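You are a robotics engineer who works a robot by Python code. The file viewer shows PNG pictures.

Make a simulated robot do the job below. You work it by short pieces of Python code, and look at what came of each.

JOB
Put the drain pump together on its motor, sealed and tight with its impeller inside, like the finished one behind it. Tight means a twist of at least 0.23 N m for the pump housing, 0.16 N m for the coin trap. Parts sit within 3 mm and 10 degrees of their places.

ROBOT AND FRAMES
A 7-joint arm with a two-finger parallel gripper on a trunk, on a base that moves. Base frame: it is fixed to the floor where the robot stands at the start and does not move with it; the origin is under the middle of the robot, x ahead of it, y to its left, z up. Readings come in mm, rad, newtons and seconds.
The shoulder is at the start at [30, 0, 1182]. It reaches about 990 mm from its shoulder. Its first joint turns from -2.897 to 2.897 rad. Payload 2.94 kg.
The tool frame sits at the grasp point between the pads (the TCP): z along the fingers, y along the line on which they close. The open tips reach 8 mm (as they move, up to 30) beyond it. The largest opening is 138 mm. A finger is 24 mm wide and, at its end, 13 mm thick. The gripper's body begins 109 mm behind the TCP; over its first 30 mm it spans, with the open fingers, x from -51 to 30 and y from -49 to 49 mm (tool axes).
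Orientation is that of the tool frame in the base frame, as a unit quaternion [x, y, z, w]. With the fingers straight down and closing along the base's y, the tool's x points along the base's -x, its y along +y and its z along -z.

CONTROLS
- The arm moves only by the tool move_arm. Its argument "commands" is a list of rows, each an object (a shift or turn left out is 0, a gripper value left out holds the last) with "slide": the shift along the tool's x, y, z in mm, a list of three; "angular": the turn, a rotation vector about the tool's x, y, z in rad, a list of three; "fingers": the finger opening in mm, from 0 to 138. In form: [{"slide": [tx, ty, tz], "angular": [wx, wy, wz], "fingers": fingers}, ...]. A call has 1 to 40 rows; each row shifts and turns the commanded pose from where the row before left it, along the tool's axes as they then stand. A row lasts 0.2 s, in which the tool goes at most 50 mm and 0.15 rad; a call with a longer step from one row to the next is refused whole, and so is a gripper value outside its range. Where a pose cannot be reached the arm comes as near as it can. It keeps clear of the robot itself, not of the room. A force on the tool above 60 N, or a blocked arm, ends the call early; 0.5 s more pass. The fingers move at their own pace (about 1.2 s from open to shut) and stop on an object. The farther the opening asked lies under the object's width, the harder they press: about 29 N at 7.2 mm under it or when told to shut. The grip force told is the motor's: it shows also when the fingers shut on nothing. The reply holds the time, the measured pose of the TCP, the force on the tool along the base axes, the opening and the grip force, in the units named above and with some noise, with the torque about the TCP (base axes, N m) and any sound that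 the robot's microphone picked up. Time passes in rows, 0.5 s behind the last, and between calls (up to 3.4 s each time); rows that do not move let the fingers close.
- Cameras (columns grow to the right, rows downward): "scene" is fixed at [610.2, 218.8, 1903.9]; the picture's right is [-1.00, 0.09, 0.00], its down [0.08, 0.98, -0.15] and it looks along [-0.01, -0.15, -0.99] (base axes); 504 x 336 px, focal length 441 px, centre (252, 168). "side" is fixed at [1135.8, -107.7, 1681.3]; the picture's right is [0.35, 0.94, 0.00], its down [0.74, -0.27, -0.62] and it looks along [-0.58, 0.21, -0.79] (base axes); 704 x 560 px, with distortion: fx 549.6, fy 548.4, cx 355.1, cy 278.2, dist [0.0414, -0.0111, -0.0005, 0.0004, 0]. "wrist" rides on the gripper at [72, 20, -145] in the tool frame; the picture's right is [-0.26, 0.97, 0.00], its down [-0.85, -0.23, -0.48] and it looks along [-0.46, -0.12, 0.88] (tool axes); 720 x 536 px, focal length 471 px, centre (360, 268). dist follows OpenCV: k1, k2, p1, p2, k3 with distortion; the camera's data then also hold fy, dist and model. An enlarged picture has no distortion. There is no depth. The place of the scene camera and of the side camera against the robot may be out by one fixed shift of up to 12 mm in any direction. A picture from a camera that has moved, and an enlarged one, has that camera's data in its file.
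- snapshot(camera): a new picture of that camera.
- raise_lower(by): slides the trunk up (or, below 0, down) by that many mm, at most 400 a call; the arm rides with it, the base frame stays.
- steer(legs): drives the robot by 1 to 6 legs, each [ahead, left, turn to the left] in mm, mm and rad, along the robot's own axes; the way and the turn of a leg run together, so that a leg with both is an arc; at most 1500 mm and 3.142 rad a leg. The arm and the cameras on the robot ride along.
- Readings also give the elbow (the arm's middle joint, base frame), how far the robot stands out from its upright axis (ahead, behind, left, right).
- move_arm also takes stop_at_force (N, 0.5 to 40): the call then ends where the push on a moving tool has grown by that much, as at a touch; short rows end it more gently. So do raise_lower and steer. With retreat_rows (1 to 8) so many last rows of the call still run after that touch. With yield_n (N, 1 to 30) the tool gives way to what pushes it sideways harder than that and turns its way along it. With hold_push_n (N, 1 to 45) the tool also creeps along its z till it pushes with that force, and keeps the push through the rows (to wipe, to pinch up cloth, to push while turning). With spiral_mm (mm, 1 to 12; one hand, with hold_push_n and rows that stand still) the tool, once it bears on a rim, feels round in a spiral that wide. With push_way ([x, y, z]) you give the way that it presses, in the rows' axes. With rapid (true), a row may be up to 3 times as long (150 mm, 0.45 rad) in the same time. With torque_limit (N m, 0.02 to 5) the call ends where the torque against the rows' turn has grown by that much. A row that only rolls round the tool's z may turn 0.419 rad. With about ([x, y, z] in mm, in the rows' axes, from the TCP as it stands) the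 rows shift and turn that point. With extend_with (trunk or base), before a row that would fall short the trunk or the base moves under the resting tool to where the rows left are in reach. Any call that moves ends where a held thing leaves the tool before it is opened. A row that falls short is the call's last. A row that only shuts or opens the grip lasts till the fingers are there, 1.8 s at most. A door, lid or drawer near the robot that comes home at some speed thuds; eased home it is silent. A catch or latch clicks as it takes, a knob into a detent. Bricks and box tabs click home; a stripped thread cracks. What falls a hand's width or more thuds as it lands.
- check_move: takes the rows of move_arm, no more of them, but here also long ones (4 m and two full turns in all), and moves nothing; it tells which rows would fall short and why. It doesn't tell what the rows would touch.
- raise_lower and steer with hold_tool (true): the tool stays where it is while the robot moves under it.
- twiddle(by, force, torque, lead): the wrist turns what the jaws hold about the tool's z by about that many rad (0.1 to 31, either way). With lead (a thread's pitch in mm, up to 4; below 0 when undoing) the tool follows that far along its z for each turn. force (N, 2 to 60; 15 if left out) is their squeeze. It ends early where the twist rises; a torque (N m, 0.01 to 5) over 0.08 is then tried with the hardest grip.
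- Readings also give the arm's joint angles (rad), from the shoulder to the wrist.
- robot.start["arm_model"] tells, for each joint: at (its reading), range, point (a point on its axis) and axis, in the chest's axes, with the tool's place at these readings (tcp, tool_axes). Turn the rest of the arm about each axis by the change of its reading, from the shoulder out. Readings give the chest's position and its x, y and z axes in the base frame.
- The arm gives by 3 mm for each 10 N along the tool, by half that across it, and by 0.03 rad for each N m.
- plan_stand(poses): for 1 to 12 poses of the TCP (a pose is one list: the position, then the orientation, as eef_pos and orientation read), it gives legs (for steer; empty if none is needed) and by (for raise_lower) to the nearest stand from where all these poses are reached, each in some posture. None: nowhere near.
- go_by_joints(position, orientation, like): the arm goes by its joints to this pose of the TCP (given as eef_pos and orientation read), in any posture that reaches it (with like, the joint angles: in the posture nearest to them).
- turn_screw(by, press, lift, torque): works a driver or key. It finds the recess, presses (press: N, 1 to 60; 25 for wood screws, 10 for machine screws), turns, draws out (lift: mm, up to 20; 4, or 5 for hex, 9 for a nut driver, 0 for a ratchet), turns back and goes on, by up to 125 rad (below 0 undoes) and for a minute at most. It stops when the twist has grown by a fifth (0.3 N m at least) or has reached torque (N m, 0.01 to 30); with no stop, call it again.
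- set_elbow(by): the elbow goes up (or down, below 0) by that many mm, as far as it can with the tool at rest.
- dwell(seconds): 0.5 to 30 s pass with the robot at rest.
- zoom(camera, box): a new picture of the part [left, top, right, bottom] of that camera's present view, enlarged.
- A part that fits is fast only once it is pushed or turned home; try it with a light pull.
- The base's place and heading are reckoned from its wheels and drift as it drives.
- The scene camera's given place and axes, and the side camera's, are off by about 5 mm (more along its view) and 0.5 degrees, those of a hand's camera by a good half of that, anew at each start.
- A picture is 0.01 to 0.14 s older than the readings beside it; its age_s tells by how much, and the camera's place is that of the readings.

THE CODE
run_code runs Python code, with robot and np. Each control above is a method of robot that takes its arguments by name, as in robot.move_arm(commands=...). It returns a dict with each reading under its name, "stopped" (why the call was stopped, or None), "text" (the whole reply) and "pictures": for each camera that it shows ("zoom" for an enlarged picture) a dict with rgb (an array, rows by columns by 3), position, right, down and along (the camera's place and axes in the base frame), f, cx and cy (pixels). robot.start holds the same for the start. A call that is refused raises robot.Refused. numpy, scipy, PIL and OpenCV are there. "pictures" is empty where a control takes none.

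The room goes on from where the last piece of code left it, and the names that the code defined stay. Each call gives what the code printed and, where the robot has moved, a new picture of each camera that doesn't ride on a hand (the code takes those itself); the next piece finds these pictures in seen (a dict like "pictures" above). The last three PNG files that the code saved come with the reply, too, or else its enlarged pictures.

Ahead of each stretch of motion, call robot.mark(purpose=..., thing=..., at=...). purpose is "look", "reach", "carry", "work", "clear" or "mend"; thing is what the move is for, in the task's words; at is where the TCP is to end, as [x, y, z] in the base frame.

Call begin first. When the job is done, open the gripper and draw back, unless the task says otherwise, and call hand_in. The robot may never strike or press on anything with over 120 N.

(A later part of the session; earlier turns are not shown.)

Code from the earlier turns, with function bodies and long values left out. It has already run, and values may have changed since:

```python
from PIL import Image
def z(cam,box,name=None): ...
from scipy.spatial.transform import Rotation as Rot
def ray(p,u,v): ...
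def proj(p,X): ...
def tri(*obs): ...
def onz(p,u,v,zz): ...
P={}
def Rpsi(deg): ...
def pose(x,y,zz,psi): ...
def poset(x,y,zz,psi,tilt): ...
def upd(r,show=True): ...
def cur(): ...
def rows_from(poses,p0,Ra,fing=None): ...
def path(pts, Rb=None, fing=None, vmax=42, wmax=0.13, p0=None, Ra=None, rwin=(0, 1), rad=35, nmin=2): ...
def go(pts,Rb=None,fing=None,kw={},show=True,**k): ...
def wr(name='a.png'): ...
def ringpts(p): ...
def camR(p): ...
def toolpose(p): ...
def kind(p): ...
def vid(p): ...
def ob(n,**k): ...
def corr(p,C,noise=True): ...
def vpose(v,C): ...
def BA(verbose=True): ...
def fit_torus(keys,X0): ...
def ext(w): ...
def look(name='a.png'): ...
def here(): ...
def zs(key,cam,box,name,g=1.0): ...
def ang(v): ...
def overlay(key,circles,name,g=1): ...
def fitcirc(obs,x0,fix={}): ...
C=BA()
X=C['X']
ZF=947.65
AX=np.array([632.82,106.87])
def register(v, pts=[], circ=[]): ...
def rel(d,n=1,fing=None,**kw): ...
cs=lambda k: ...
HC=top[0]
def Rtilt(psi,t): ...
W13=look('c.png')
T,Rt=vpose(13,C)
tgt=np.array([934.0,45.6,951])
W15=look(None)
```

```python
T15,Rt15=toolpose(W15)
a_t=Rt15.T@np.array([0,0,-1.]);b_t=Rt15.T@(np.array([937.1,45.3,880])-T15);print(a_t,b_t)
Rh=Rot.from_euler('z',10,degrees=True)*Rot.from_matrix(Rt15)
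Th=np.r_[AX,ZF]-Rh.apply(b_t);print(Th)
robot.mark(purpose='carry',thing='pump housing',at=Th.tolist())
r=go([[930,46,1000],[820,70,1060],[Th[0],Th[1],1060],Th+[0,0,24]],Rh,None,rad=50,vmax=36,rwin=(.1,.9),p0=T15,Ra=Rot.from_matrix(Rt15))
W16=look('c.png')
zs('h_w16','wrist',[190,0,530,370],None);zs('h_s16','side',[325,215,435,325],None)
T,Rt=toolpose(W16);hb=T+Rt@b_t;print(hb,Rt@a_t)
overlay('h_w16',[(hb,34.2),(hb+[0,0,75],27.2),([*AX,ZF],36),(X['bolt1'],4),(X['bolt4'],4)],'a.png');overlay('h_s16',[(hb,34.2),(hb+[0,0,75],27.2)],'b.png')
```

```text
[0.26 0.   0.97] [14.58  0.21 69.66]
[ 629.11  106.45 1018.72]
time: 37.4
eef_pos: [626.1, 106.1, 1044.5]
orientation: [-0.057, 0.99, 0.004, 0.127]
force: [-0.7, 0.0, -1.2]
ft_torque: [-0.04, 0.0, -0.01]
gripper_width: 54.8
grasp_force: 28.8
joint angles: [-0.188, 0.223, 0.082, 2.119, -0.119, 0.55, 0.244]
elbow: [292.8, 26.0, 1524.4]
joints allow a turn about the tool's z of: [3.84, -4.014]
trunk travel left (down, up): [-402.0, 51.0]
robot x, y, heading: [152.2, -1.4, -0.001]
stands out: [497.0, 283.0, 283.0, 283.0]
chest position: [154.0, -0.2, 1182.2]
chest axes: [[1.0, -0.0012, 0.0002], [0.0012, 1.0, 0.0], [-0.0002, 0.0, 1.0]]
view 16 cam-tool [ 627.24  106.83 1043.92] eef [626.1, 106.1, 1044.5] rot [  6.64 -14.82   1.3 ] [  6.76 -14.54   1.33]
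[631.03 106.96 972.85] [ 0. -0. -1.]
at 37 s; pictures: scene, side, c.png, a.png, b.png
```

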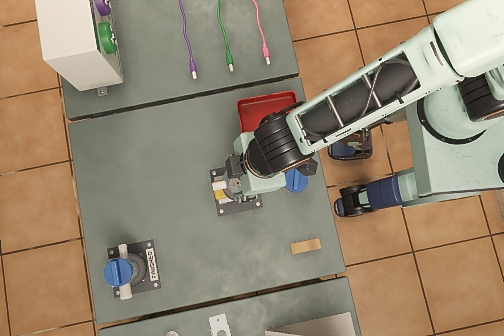

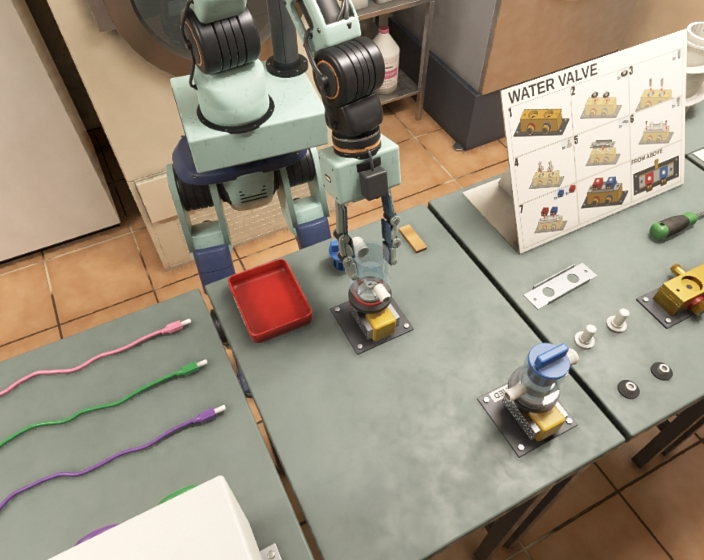

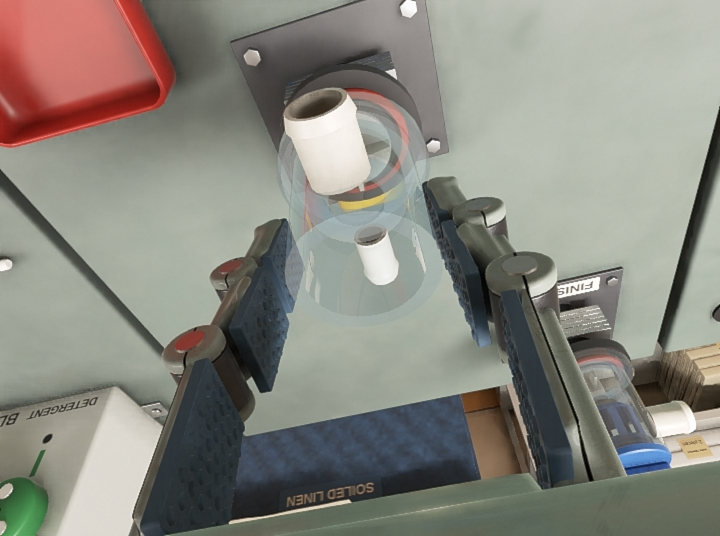

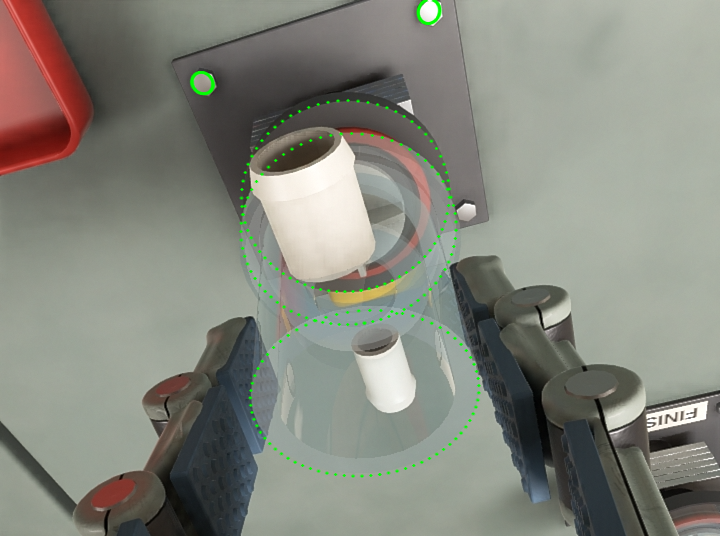

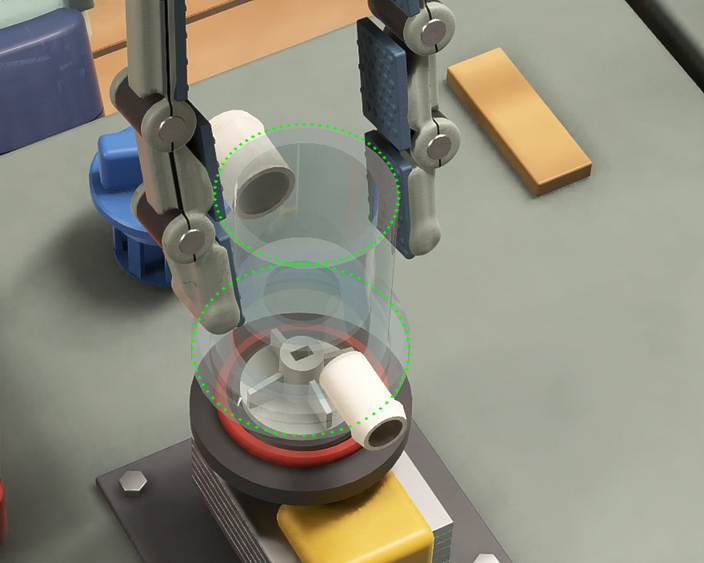

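```python
zs('m_w16','wrist',[220,0,480,194],None);zs('hb_s16','side',[340,255,410,311],None);zs('h_sc16','scene',[205,163,265,203],None)
overlay('m_w16',[(hb,34.2),([*AX,ZF],36),(X['bolt1'],4),(X['bolt4'],4),(X['bolt3'],4)],'a.png');overlay('hb_s16',[(hb,34.2)],'b.png');overlay('h_sc16',[(hb,34.2),(hb+[0,0,75],27.2)],'c.png')
```

```text
at 37 s; pictures: a.png, b.png, c.png
```

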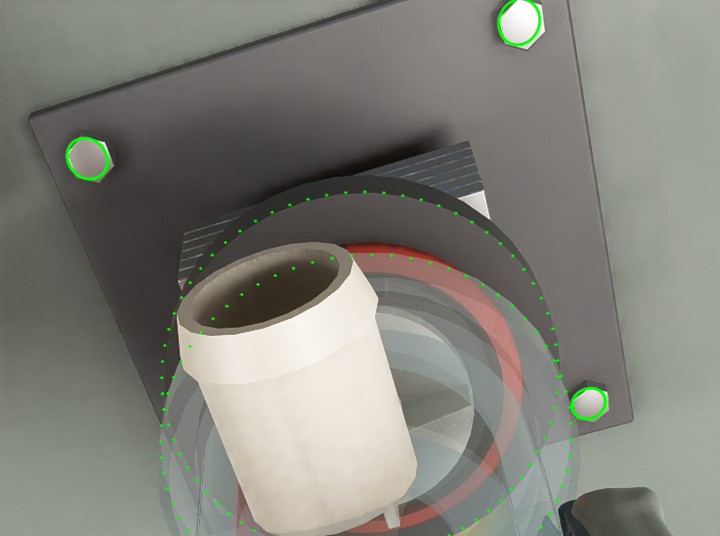

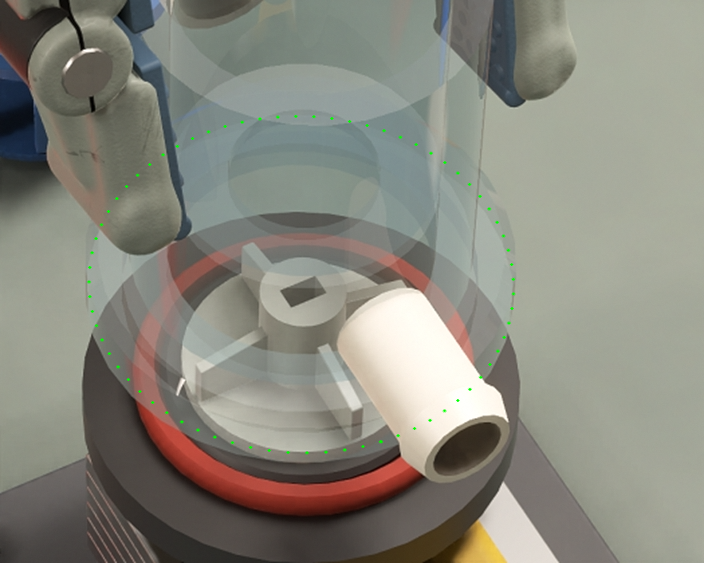

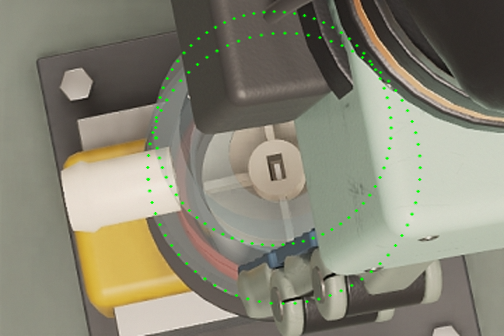

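```python
robot.mark(purpose='carry',thing='pump housing',at=Th.tolist())
r=upd(robot.move_arm(commands=rel([1.6,0.3,-8],2)+rel([0,0,-9],3)+rel([0,0,-10],5),stop_at_force=5))
def hlook(tag):
    W=look(None);T,Rt=toolpose(W);hb=T+Rt@b_t;print('housing bottom by pose',hb,np.round(Rt@a_t,4))
    zs('h_w'+tag,'wrist',[190,0,530,370],None);zs('h_s'+tag,'side',[325,225,435,325],None)
    overlay('h_w'+tag,[(hb,34.2),(hb-75*(Rt@a_t),27.2)],'a.png');overlay('h_s'+tag,[([*AX,ZF],34.2),([*AX,ZF+75],27.2)],'b.png')
    return W
W17=hlook('17')
```

```text
time: 39.6
eef_pos: [627.7, 106.1, 1022.4]
orientation: [-0.057, 0.99, 0.004, 0.127]
force: [-3.4, -0.5, -0.8]
ft_torque: [-0.02, 0.03, -0.02]
gripper_width: 54.8
grasp_force: 29.1
joint angles: [-0.195, 0.269, 0.073, 2.131, -0.134, 0.496, 0.258]
elbow: [309.4, 26.6, 1520.1]
joints allow a turn about the tool's z of: [3.84, -4.189]
trunk travel left (down, up): [-402.0, 52.0]
robot x, y, heading: [152.2, -1.4, -0.001]
stands out: [498.0, 283.0, 283.0, 283.0]
chest position: [153.9, -0.2, 1182.2]
chest axes: [[1.0, -0.0012, 0.0003], [0.0012, 1.0, 0.0], [-0.0003, 0.0, 1.0]]
stopped in row 9: the force on the tool changed by as much as was asked; the commanded pose now lies on the row's line, as far along as the tool got
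view 17 cam-tool [ 629.15  106.33 1022.58] eef [627.7, 106.1, 1022.4] rot [  6.59 -14.64   1.28] [  6.76 -14.54   1.33]
housing bottom by pose [632.72 106.45 951.5 ] [-0. -0. -1.]
at 40 s; pictures: scene, side, a.png, b.png
```

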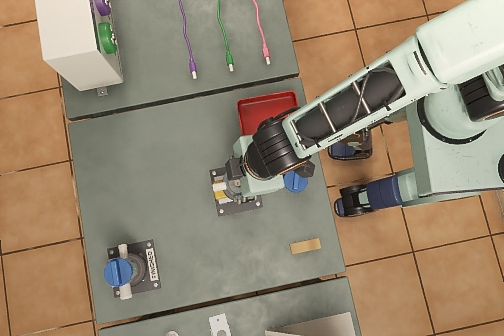

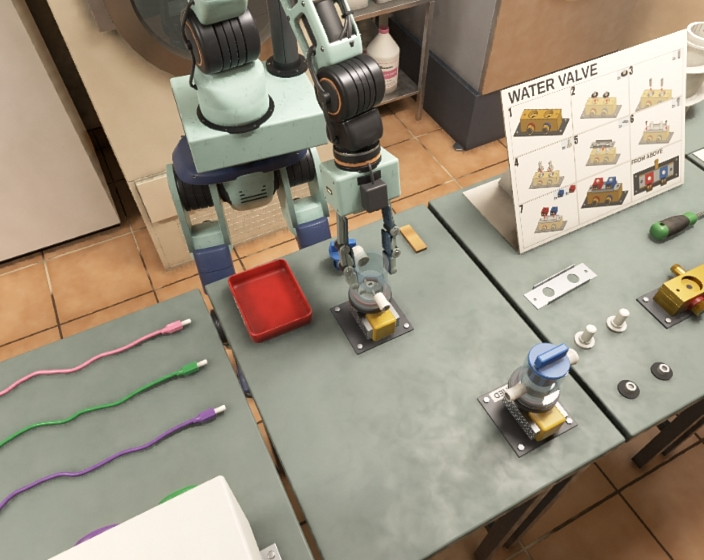

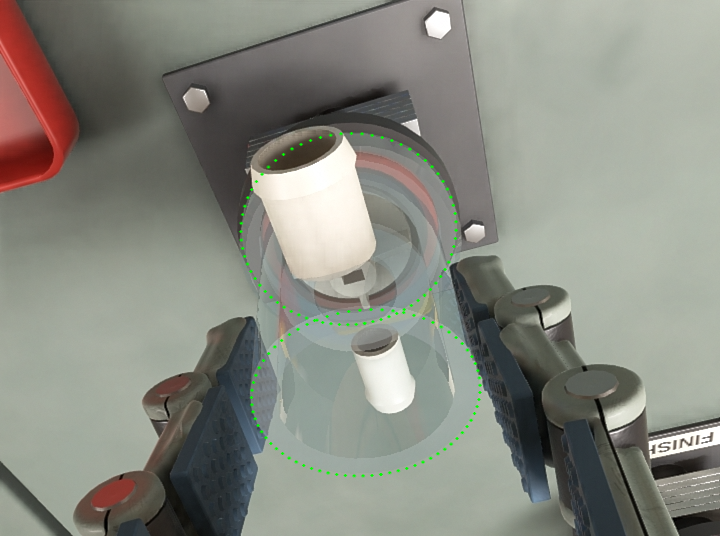

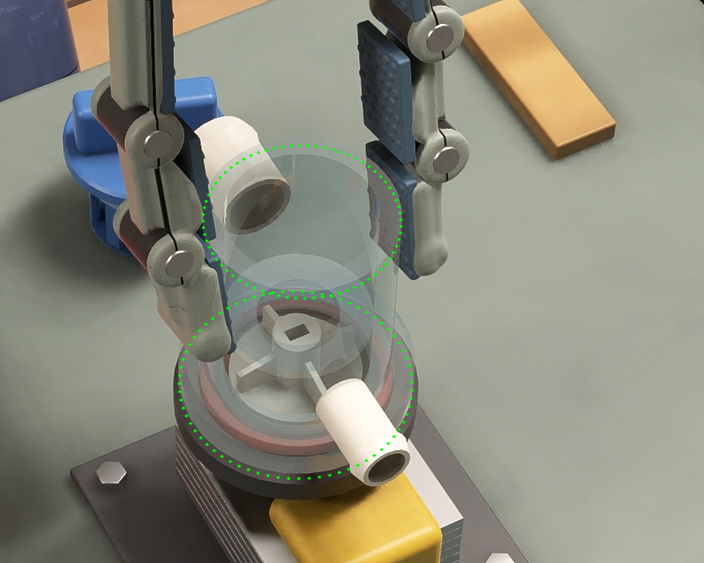

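```python
zs('hb_s17','side',[345,268,397,312],'a.png');zs('hb_w17','wrist',[330,70,450,200],'b.png');zs('hb_sc17','scene',[212,165,266,205],'c.png')
```

```text
at 40 s; pictures: a.png, b.png, c.png
```

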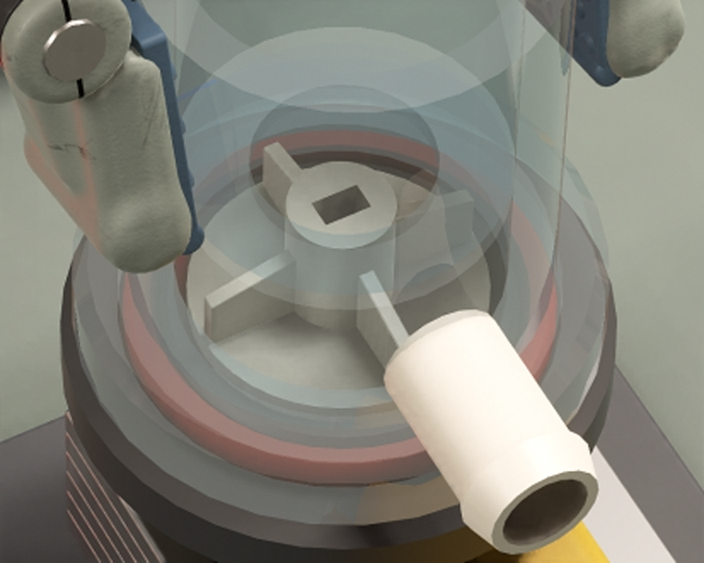

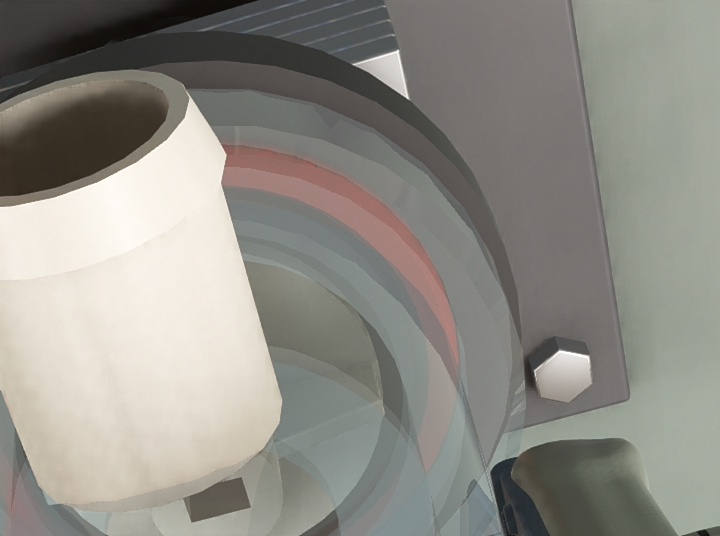

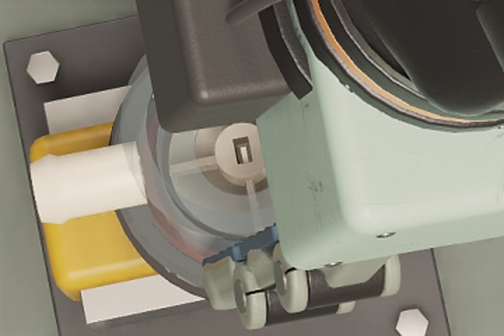

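```python
robot.mark(purpose='work',thing='pump housing',at=Th.tolist())
r=upd(robot.move_arm(commands=[{}]*4,hold_push_n=7,push_way=a_t.tolist()))
W18=hlook('18')
```

```text
time: 40.6
eef_pos: [627.7, 106.1, 1022.4]
orientation: [-0.056, 0.99, 0.004, 0.129]
force: [-2.9, -0.8, 6.5]
mean force: [-3.53, -0.12, 5.47]
ft_torque: [-0.05, 0.06, -0.03]
gripper_width: 54.8
grasp_force: 28.7
joint angles: [-0.197, 0.269, 0.073, 2.131, -0.134, 0.492, 0.26]
elbow: [309.4, 26.6, 1520.1]
joints allow a turn about the tool's z of: [3.84, -4.189]
trunk travel left (down, up): [-402.0, 52.0]
robot x, y, heading: [152.2, -1.4, -0.001]
stands out: [498.0, 283.0, 283.0, 283.0]
chest position: [152.0, 1.5, 1182.1]
chest axes: [[1.0, -0.0012, 0.0009], [0.0012, 1.0, 0.0001], [-0.0009, -0.0001, 1.0]]
view 18 cam-tool [ 629.95  106.37 1022.06] eef [627.7, 106.1, 1022.4] rot [  6.67 -14.69   1.35] [  6.65 -14.77   1.33]
housing bottom by pose [633.58 106.55 950.98] [-0. -0. -1.]
at 41 s; pictures: scene, side, a.png, b.png
```

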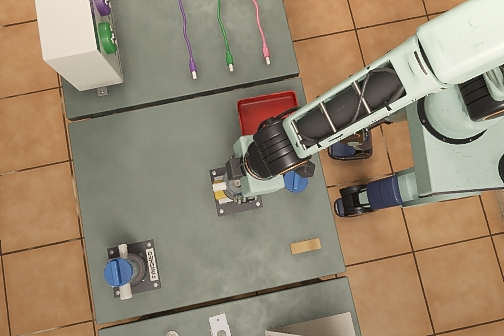

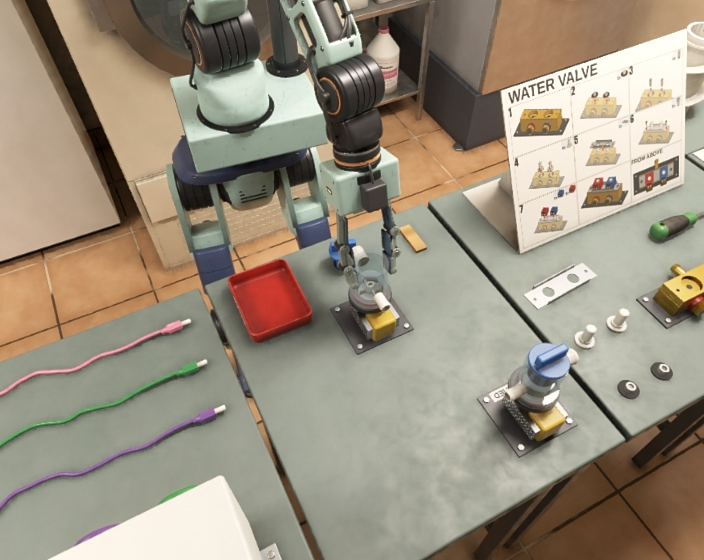

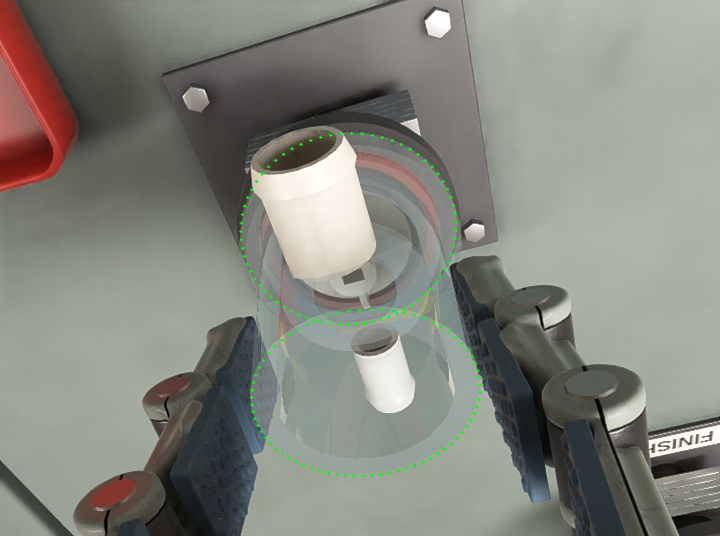

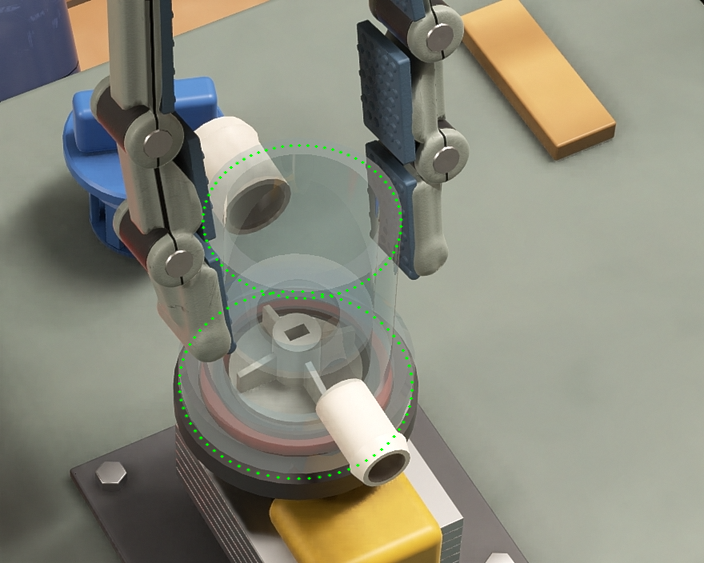

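```python
ab=b_t-(b_t@a_t)*a_t;print(ab)
def turn_rows(total,step,axis):
    n=int(np.ceil(abs(total)/step));return [{'angular':(np.array(axis)*total/n).tolist()} for _ in range(n)]
print(robot.check_move(commands=turn_rows(np.radians(200),.15,a_t))['text'])
zs('hb_s18','side',[340,235,420,315],None)
robot.mark(purpose='work',thing='pump housing',at=Th.tolist())
r=upd(robot.move_arm(commands=turn_rows(np.radians(45),.1,a_t),about=ab.tolist(),hold_push_n=6,push_way=a_t.tolist(),torque_limit=0.15))
W19=hlook('19');zs('hb_s19','side',[340,235,420,315],None)
overlay('hb_s19',[([*AX,ZF+3.7],34.2),([*AX,ZF+75+3.7],27.2)],'c.png')
```

```text
[-3.61 -0.01  0.96]
every row is in reach
time: 42.6
eef_pos: [630.0, 108.4, 1022.0]
orientation: [0.323, 0.938, -0.045, 0.121]
force: [-2.4, -0.4, 4.2]
ft_torque: [-0.05, 0.06, 0.06]
gripper_width: 54.8
grasp_force: 28.6
joint angles: [-0.536, 0.344, -0.19, 2.025, -0.26, 0.665, 1.218]
elbow: [319.9, 71.7, 1509.0]
joints allow a turn about the tool's z of: [2.967, -4.887]
trunk travel left (down, up): [-402.0, 52.0]
robot x, y, heading: [152.2, -1.4, -0.001]
stands out: [515.0, 283.0, 283.0, 283.0]
chest position: [152.3, 1.7, 1182.2]
chest axes: [[1.0, -0.0013, 0.0006], [0.0013, 1.0, -0.0001], [-0.0006, 0.0001, 1.0]]
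view 19 cam-tool [ 629.43  108.5  1020.33] eef [630.0, 108.4, 1022.0] rot [-38.9  -11.45  -9.58] [-38.96 -11.41  -9.54]
housing bottom by pose [632.27 105.96 949.26] [-0. -0. -1.]
at 43 s; pictures: scene, side, a.png, b.png, c.png
```

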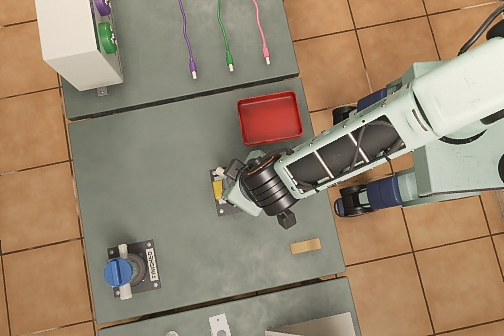

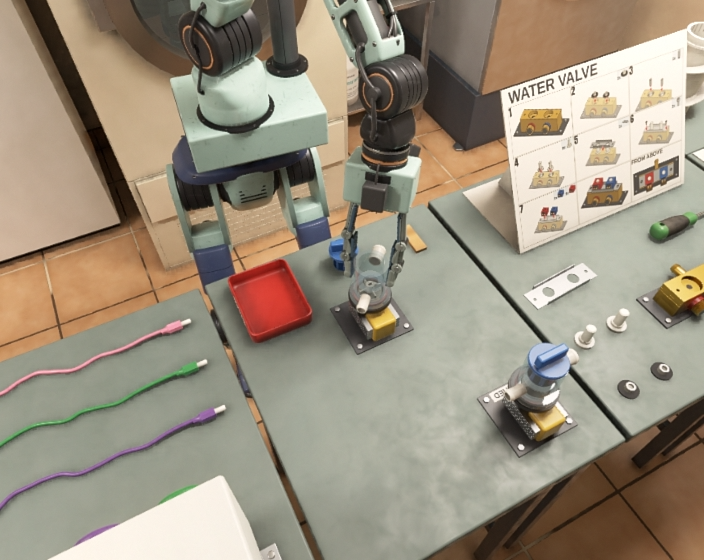

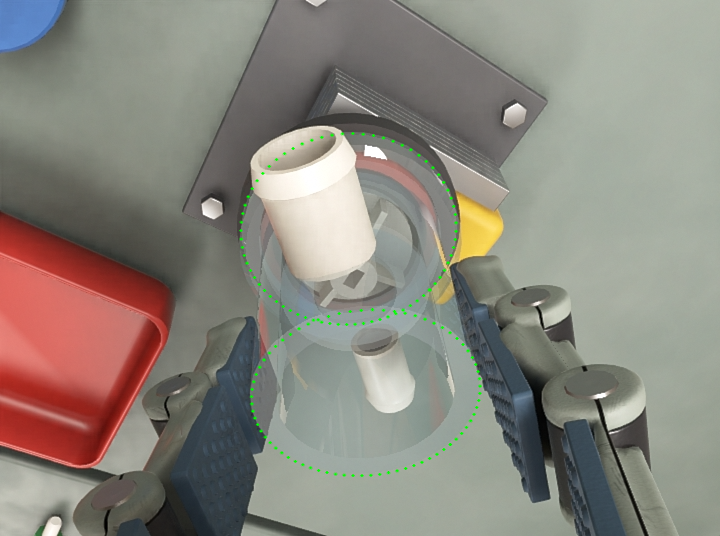

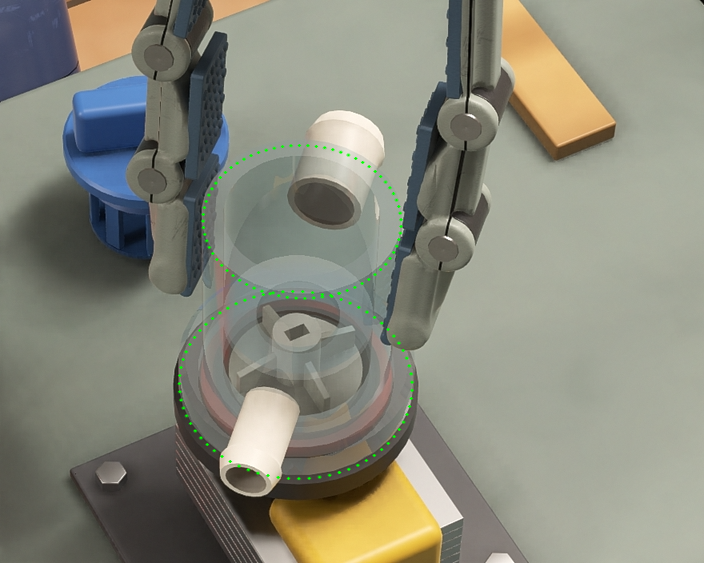

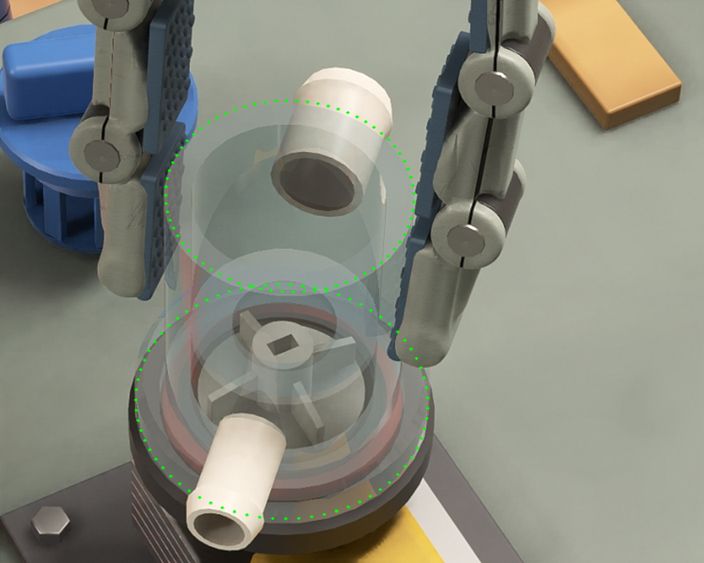

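```python
from scipy.ndimage import map_coordinates,gaussian_filter1d,gaussian_filter
def edge_z(key,rad,zs_,a0,a1):
    q=cs(key);im=gaussian_filter(P[key]['rgb'].astype(float).mean(2),.8);a=np.radians(np.linspace(a0,a1,40));pr=[]
    for zz in zs_:
        uv=proj(q,np.c_[AX[0]+rad*np.cos(a),AX[1]+rad*np.sin(a),0*a+zz]);pr.append(map_coordinates(im,[uv[:,1]-.5,uv[:,0]-.5],order=1))
    g=np.median(np.gradient(np.array(pr),axis=0),axis=1);g=gaussian_filter1d(g,3);i=np.abs(g).argmax();return round(zs_[i],2),round(g[i],2)
def hz(key):
    zz=np.arange(-2,6,.05)
    print(key,'top front',np.array(edge_z(key,27.3,ZF+75+zz,-45,0))-[ZF+75,0],'top back inner',np.array(edge_z(key,21.3,ZF+75+zz,135,185))-[ZF+75,0],'bottom front',np.array(edge_z(key,34.2,ZF+zz,-50,-15))-[ZF,0])
hz('hb_s18');hz('hb_s19')
Image.fromarray(np.hstack([P['hb_s18']['rgb'][60:560,120:450],P['hb_s19']['rgb'][60:560,120:450]])).save('a.png')
```

```text
hb_s18 top front [3.  1.2] top back inner [3.2  1.13] bottom front [2.55 1.52]
hb_s19 top front [2.35 1.2 ] top back inner [2.45 1.01] bottom front [1.9  1.63]
at 43 s; pictures: a.png
```

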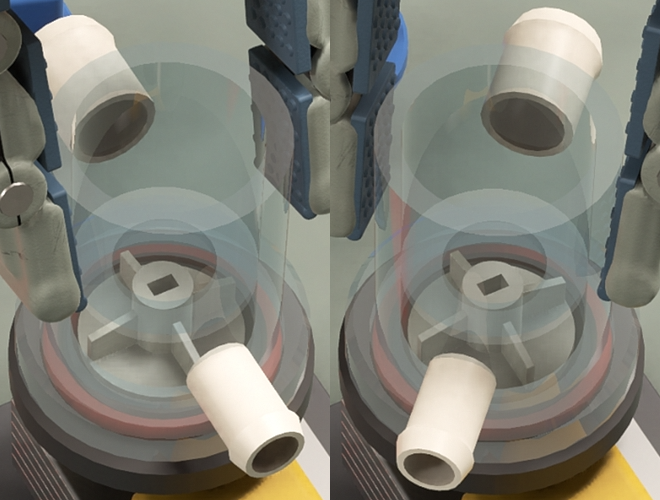

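```python
r=upd(robot.move_arm(commands=turn_rows(np.radians(42),.075,a_t),about=ab.tolist(),hold_push_n=5,push_way=a_t.tolist(),torque_limit=0.13))
W20=hlook('20');zs('hb_s20','side',[340,235,420,315],None);hz('hb_s20')
```

```text
time: 44.9
eef_pos: [632.9, 110.7, 1020.6]
orientation: [0.64, 0.758, -0.085, 0.095]
force: [-2.6, 0.3, 2.9]
ft_torque: [0.05, 0.0, 0.03]
gripper_width: 54.8
grasp_force: 28.3
joint angles: [-0.651, 0.476, -0.33, 1.838, -0.131, 0.908, 1.836]
elbow: [345.5, 106.1, 1486.9]
joints allow a turn about the tool's z of: [2.094, -5.585]
trunk travel left (down, up): [-402.0, 52.0]
robot x, y, heading: [152.2, -1.4, -0.001]
stands out: [527.0, 283.0, 283.0, 283.0]
chest position: [152.4, 1.7, 1182.1]
chest axes: [[1.0, -0.0012, 0.0005], [0.0012, 1.0, 0.0], [-0.0005, 0.0, 1.0]]
view 20 cam-tool [ 631.66  111.19 1020.91] eef [632.9, 110.7, 1020.6] rot [-80.65  -2.01 -14.68] [-80.61  -2.02 -14.51]
housing bottom by pose [631.94 107.48 949.84] [-0. -0. -1.]
hb_s20 top front [1.65 1.32] top back inner [1.8  1.21] bottom front [1.15 2.26]
at 45 s; pictures: scene, side, a.png, b.png
```

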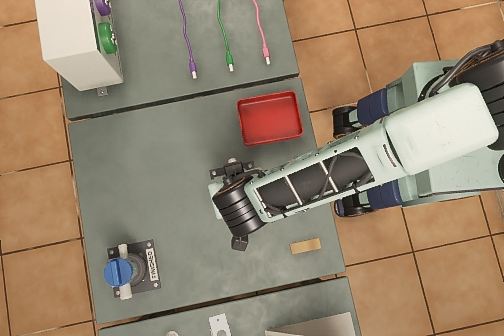

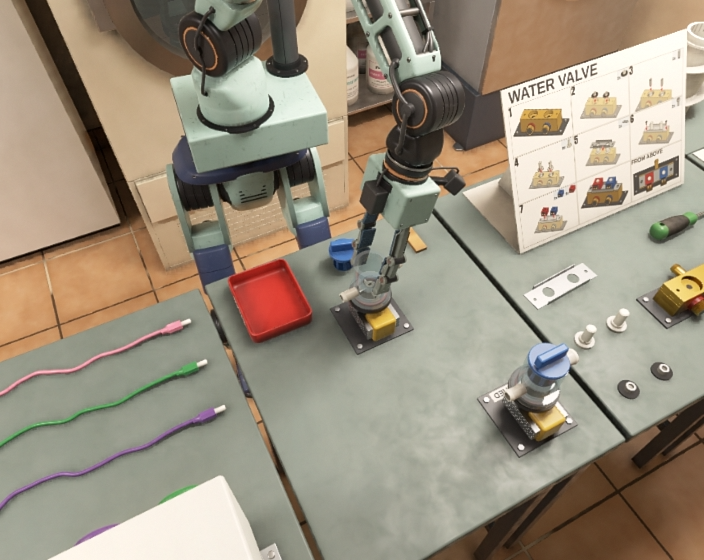

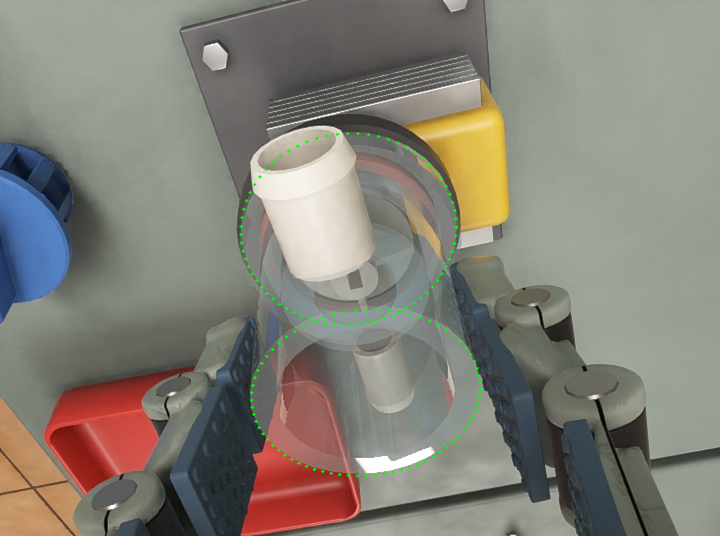

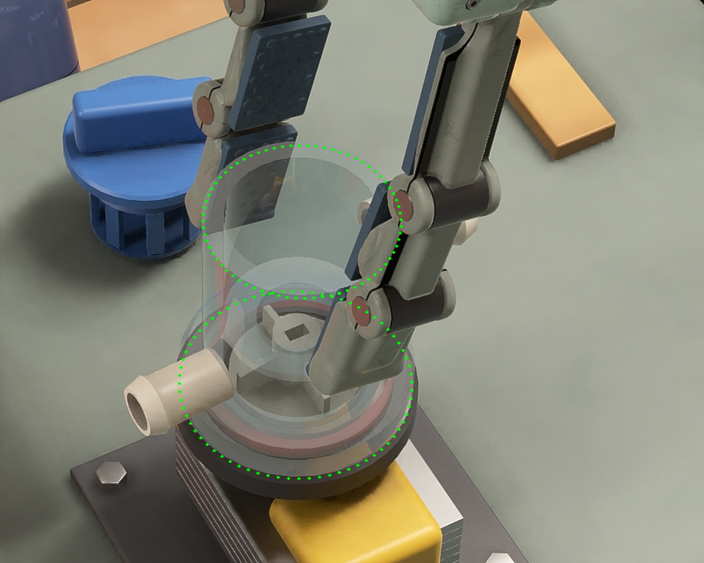

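```python
def hyaw():
    Rt=cur()[1];d=(Rt*Rot.from_matrix(Rt15).inv()).as_rotvec()[2];return 176.8+np.degrees(d)
print(hyaw())
robot.mark(purpose='mend',thing='pump housing',at=(Th+[0,0,5]).tolist())
rows=turn_rows(-np.radians(110),.14,a_t);n=len(rows)
for i,row in enumerate(rows):
    up=6*110/360/n+(0.8 if i<2 else 0)+(0.5 if i>=n-3 else 0)
    row['slide']=(-a_t*up).tolist()
r=upd(robot.move_arm(commands=rows,about=ab.tolist(),torque_limit=0.2))
print(hyaw())
W21=hlook('21');zs('hb_s21','side',[340,235,420,315],None);hz('hb_s21')
```

```text
99.79824803294385
time: 48.1
eef_pos: [629.7, 105.0, 1025.1]
orientation: [-0.254, 0.959, 0.032, 0.123]
force: [-0.6, -1.0, -0.6]
ft_torque: [-0.04, 0.05, 0.03]
gripper_width: 54.8
grasp_force: 28.9
joint angles: [0.035, 0.278, 0.244, 2.122, 0.028, 0.506, -0.347]
elbow: [313.4, 1.6, 1519.4]
joints allow a turn about the tool's z of: [4.363, -3.665]
trunk travel left (down, up): [-402.0, 52.0]
robot x, y, heading: [152.2, -1.4, -0.001]
stands out: [512.0, 283.0, 283.0, 283.0]
chest position: [153.6, -0.5, 1181.3]
chest axes: [[1.0, -0.0012, -0.0001], [0.0012, 1.0, 0.0001], [0.0001, -0.0001, 1.0]]
209.863796904366
view 21 cam-tool [ 630.62  105.96 1025.2 ] eef [629.7, 105.0, 1025.1] rot [ 30.52 -12.99   7.39] [ 30.48 -12.68   7.29]
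housing bottom by pose [633.93 107.89 954.13] [ 0.  0. -1.]
hb_s21 top front [3.45 1.36] top back inner [4.   1.24] bottom front [3.65 1.31]
at 48 s; pictures: scene, side, a.png, b.png
```

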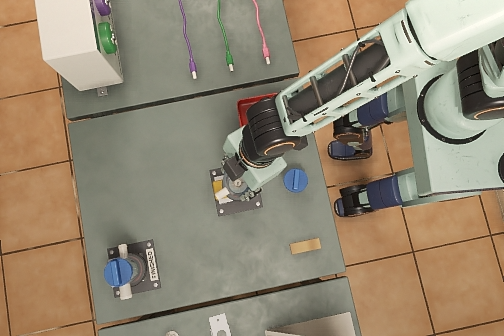

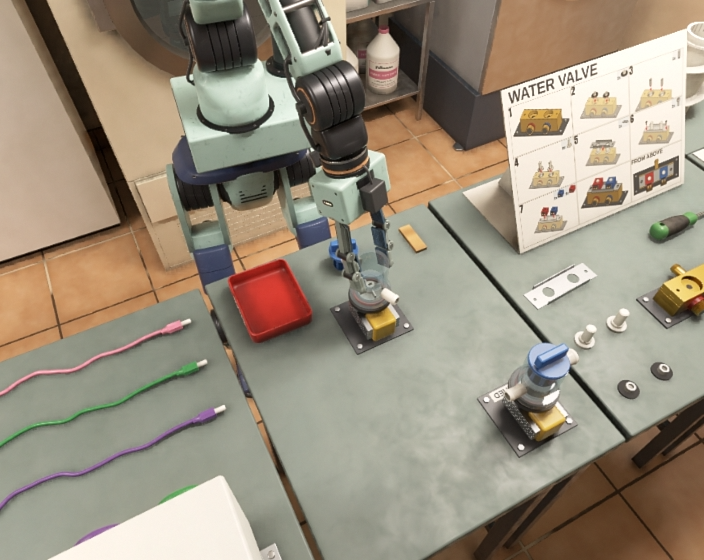

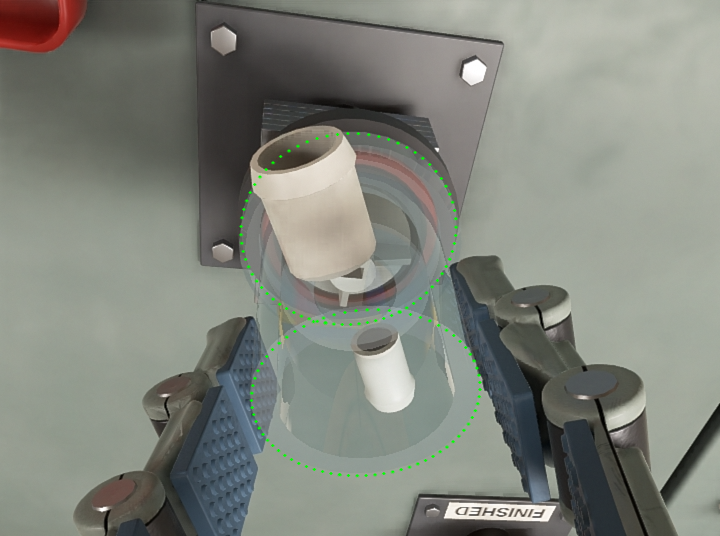

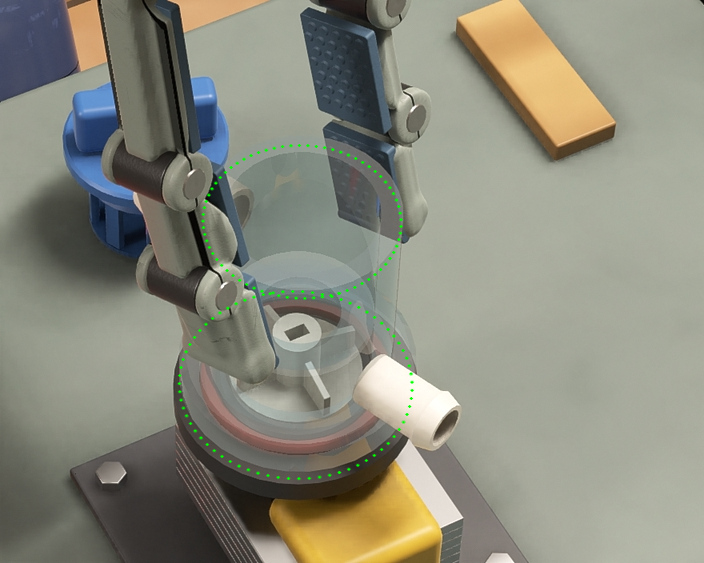

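```python
rows=turn_rows(-np.radians(281.8-hyaw()),.14,a_t);n=len(rows)
for i,row in enumerate(rows):
    row['slide']=(-a_t*([2.5,3,2]+[0]*20)[i]).tolist()
r=upd(robot.move_arm(commands=rows,about=ab.tolist(),stop_at_force=6))
print(hyaw())
W22=look('c.png');T,Rt=toolpose(W22);hb=T+Rt@b_t;print(hb,np.round(Rt@a_t,4).tolist())
zs('m_w22','wrist',[200,0,520,300],None);zs('hb_s22','side',[340,235,420,315],None)
overlay('m_w22',[(hb,34.2),([*AX,ZF],36)]+[(X['bolt%d'%i],4) for i in (1,2,3,4)],'a.png');overlay('hb_s22',[(hb,34.2),(hb-75*(Rt@a_t),27.3)],'b.png')
```

```text
time: 50.4
eef_pos: [633.5, 103.1, 1030.9]
orientation: [0.769, -0.626, -0.099, -0.082]
force: [0.1, 0.0, -0.8]
ft_torque: [-0.01, 0.01, 0.01]
gripper_width: 54.8
grasp_force: 28.7
joint angles: [0.386, 0.482, 0.579, 1.862, 0.003, 0.883, -1.637]
elbow: [365.3, -56.6, 1489.1]
joints allow a turn about the tool's z of: [5.585, -2.269]
trunk travel left (down, up): [-402.0, 52.0]
robot x, y, heading: [152.2, -1.4, -0.001]
stands out: [542.0, 283.0, 283.0, 283.0]
chest position: [153.5, -0.4, 1181.3]
chest axes: [[1.0, -0.0012, 0.0], [0.0012, 1.0, 0.0], [0.0, 0.0, 1.0]]
281.8925726404441
view 22 cam-tool [ 634.47  103.87 1030.86] eef [633.5, 103.1, 1030.9] rot [101.34   2.83  14.62] [101.34   2.84  14.5 ]
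[633.7 107.6 959.8] [-0.0003, 0.0008, -1.0]
at 50 s; pictures: scene, side, c.png, a.png, b.png
```

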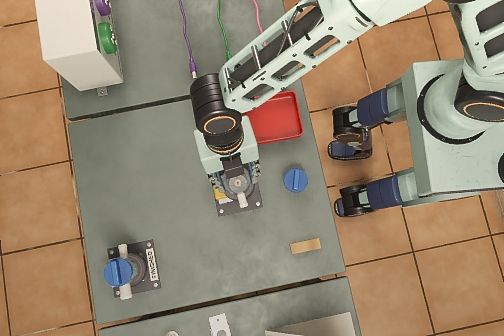

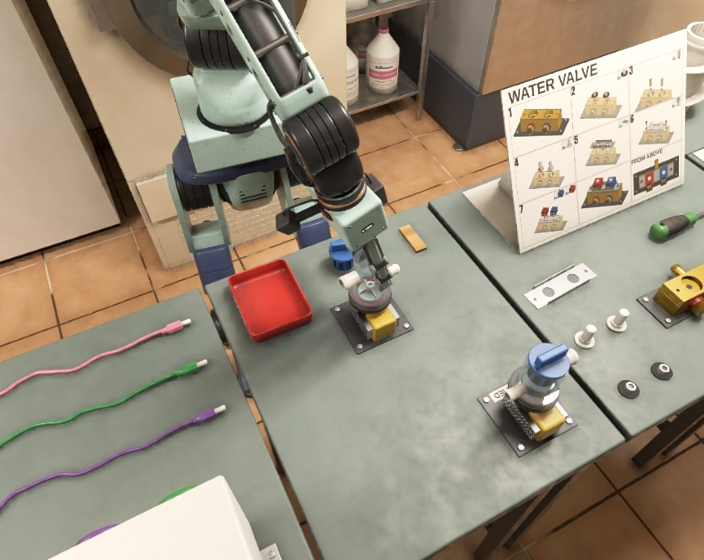

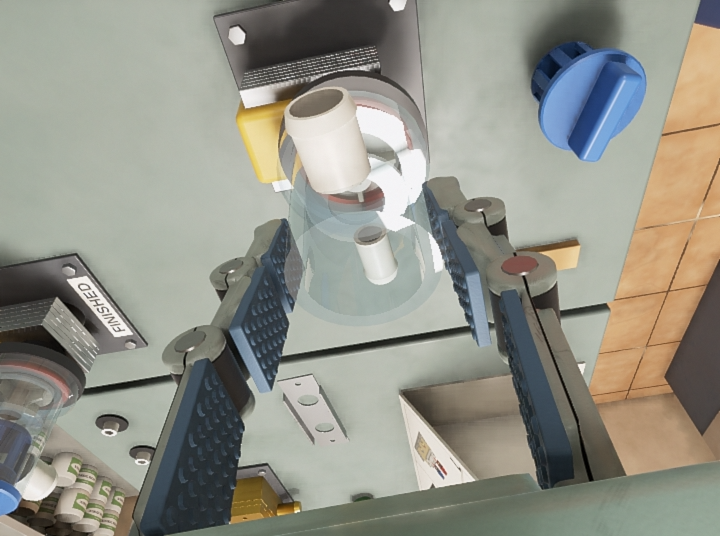

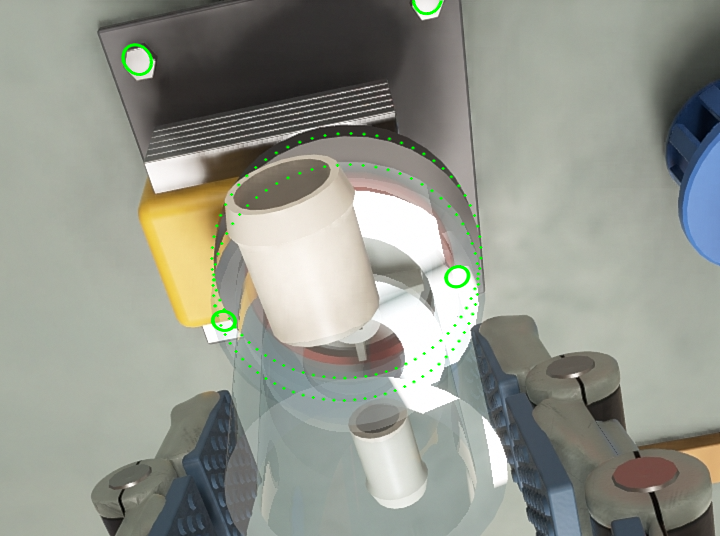

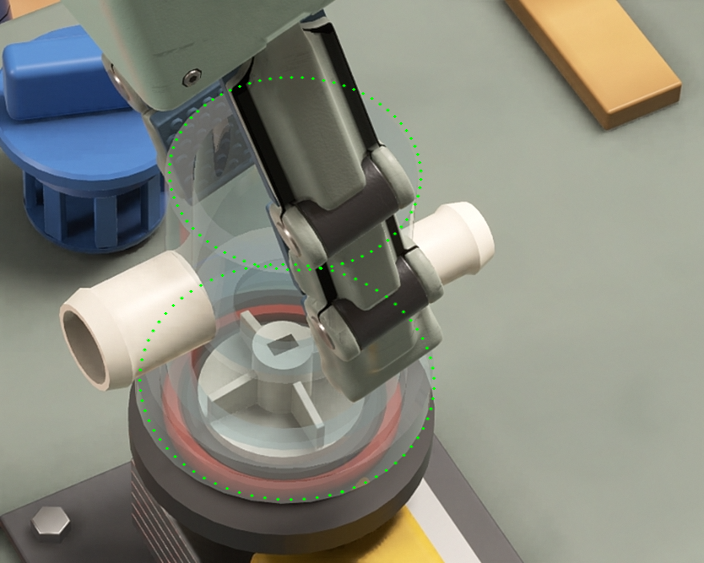

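```python
register(22,[('m_w22',X['bolt2'],140,64.5)],[('m_w22',np.r_[AX,ZF],36,[(350,137),(482,255)])])
T,Rt=vpose(22,C);hb=T+Rt@b_t;print(hb);d=np.clip(AX-hb[:2],-1.3,1.3)
zs('t_w22','wrist',[505,30,685,170],None)
robot.mark(purpose='carry',thing='pump housing',at=(T+np.r_[d,-9]).tolist())
r=upd(robot.move_arm(commands=rel([d[0],d[1],-4],2)+rel([0,0,-8],4),stop_at_force=5))
print(hyaw())
W23=hlook('23');zs('hb_s23','side',[340,235,420,315],None);hz('hb_s23')
```

```text
reg 22 [ 0.39 -0.97  0.18] [-0.09 -0.01 -0.05] rms 0.55 TCP [ 634.86  102.9  1031.04]
[634.1  106.51 959.97]
time: 52.1
eef_pos: [632.2, 103.2, 1022.7]
orientation: [0.768, -0.628, -0.099, -0.082]
force: [0.2, -0.4, -0.1]
ft_torque: [-0.03, -0.01, -0.01]
gripper_width: 54.8
grasp_force: 29.1
joint angles: [0.382, 0.492, 0.574, 1.874, -0.002, 0.859, -1.634]
elbow: [373.4, -55.2, 1485.6]
joints allow a turn about the tool's z of: [5.585, -2.269]
trunk travel left (down, up): [-402.0, 52.0]
robot x, y, heading: [152.2, -1.4, -0.001]
stands out: [540.0, 283.0, 283.0, 283.0]
chest position: [153.5, -0.5, 1181.3]
chest axes: [[1.0, -0.0012, 0.0], [0.0012, 1.0, 0.0], [0.0, 0.0, 1.0]]
stopped in row 6: the force on the tool changed by as much as was asked; the commanded pose now lies on the row's line, as far along as the tool got
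281.64465716294075
view 23 cam-tool [ 633.01  103.24 1022.61] eef [632.2, 103.2, 1022.7] rot [101.15   2.8   14.66] [101.1    2.81  14.5 ]
housing bottom by pose [632.22 106.99 951.55] [-0.  0. -1.]
hb_s23 top front [3.   0.61] top back inner [ 4.5  -0.05] bottom front [2.6  1.68]
at 52 s; pictures: scene, side, a.png, b.png
```

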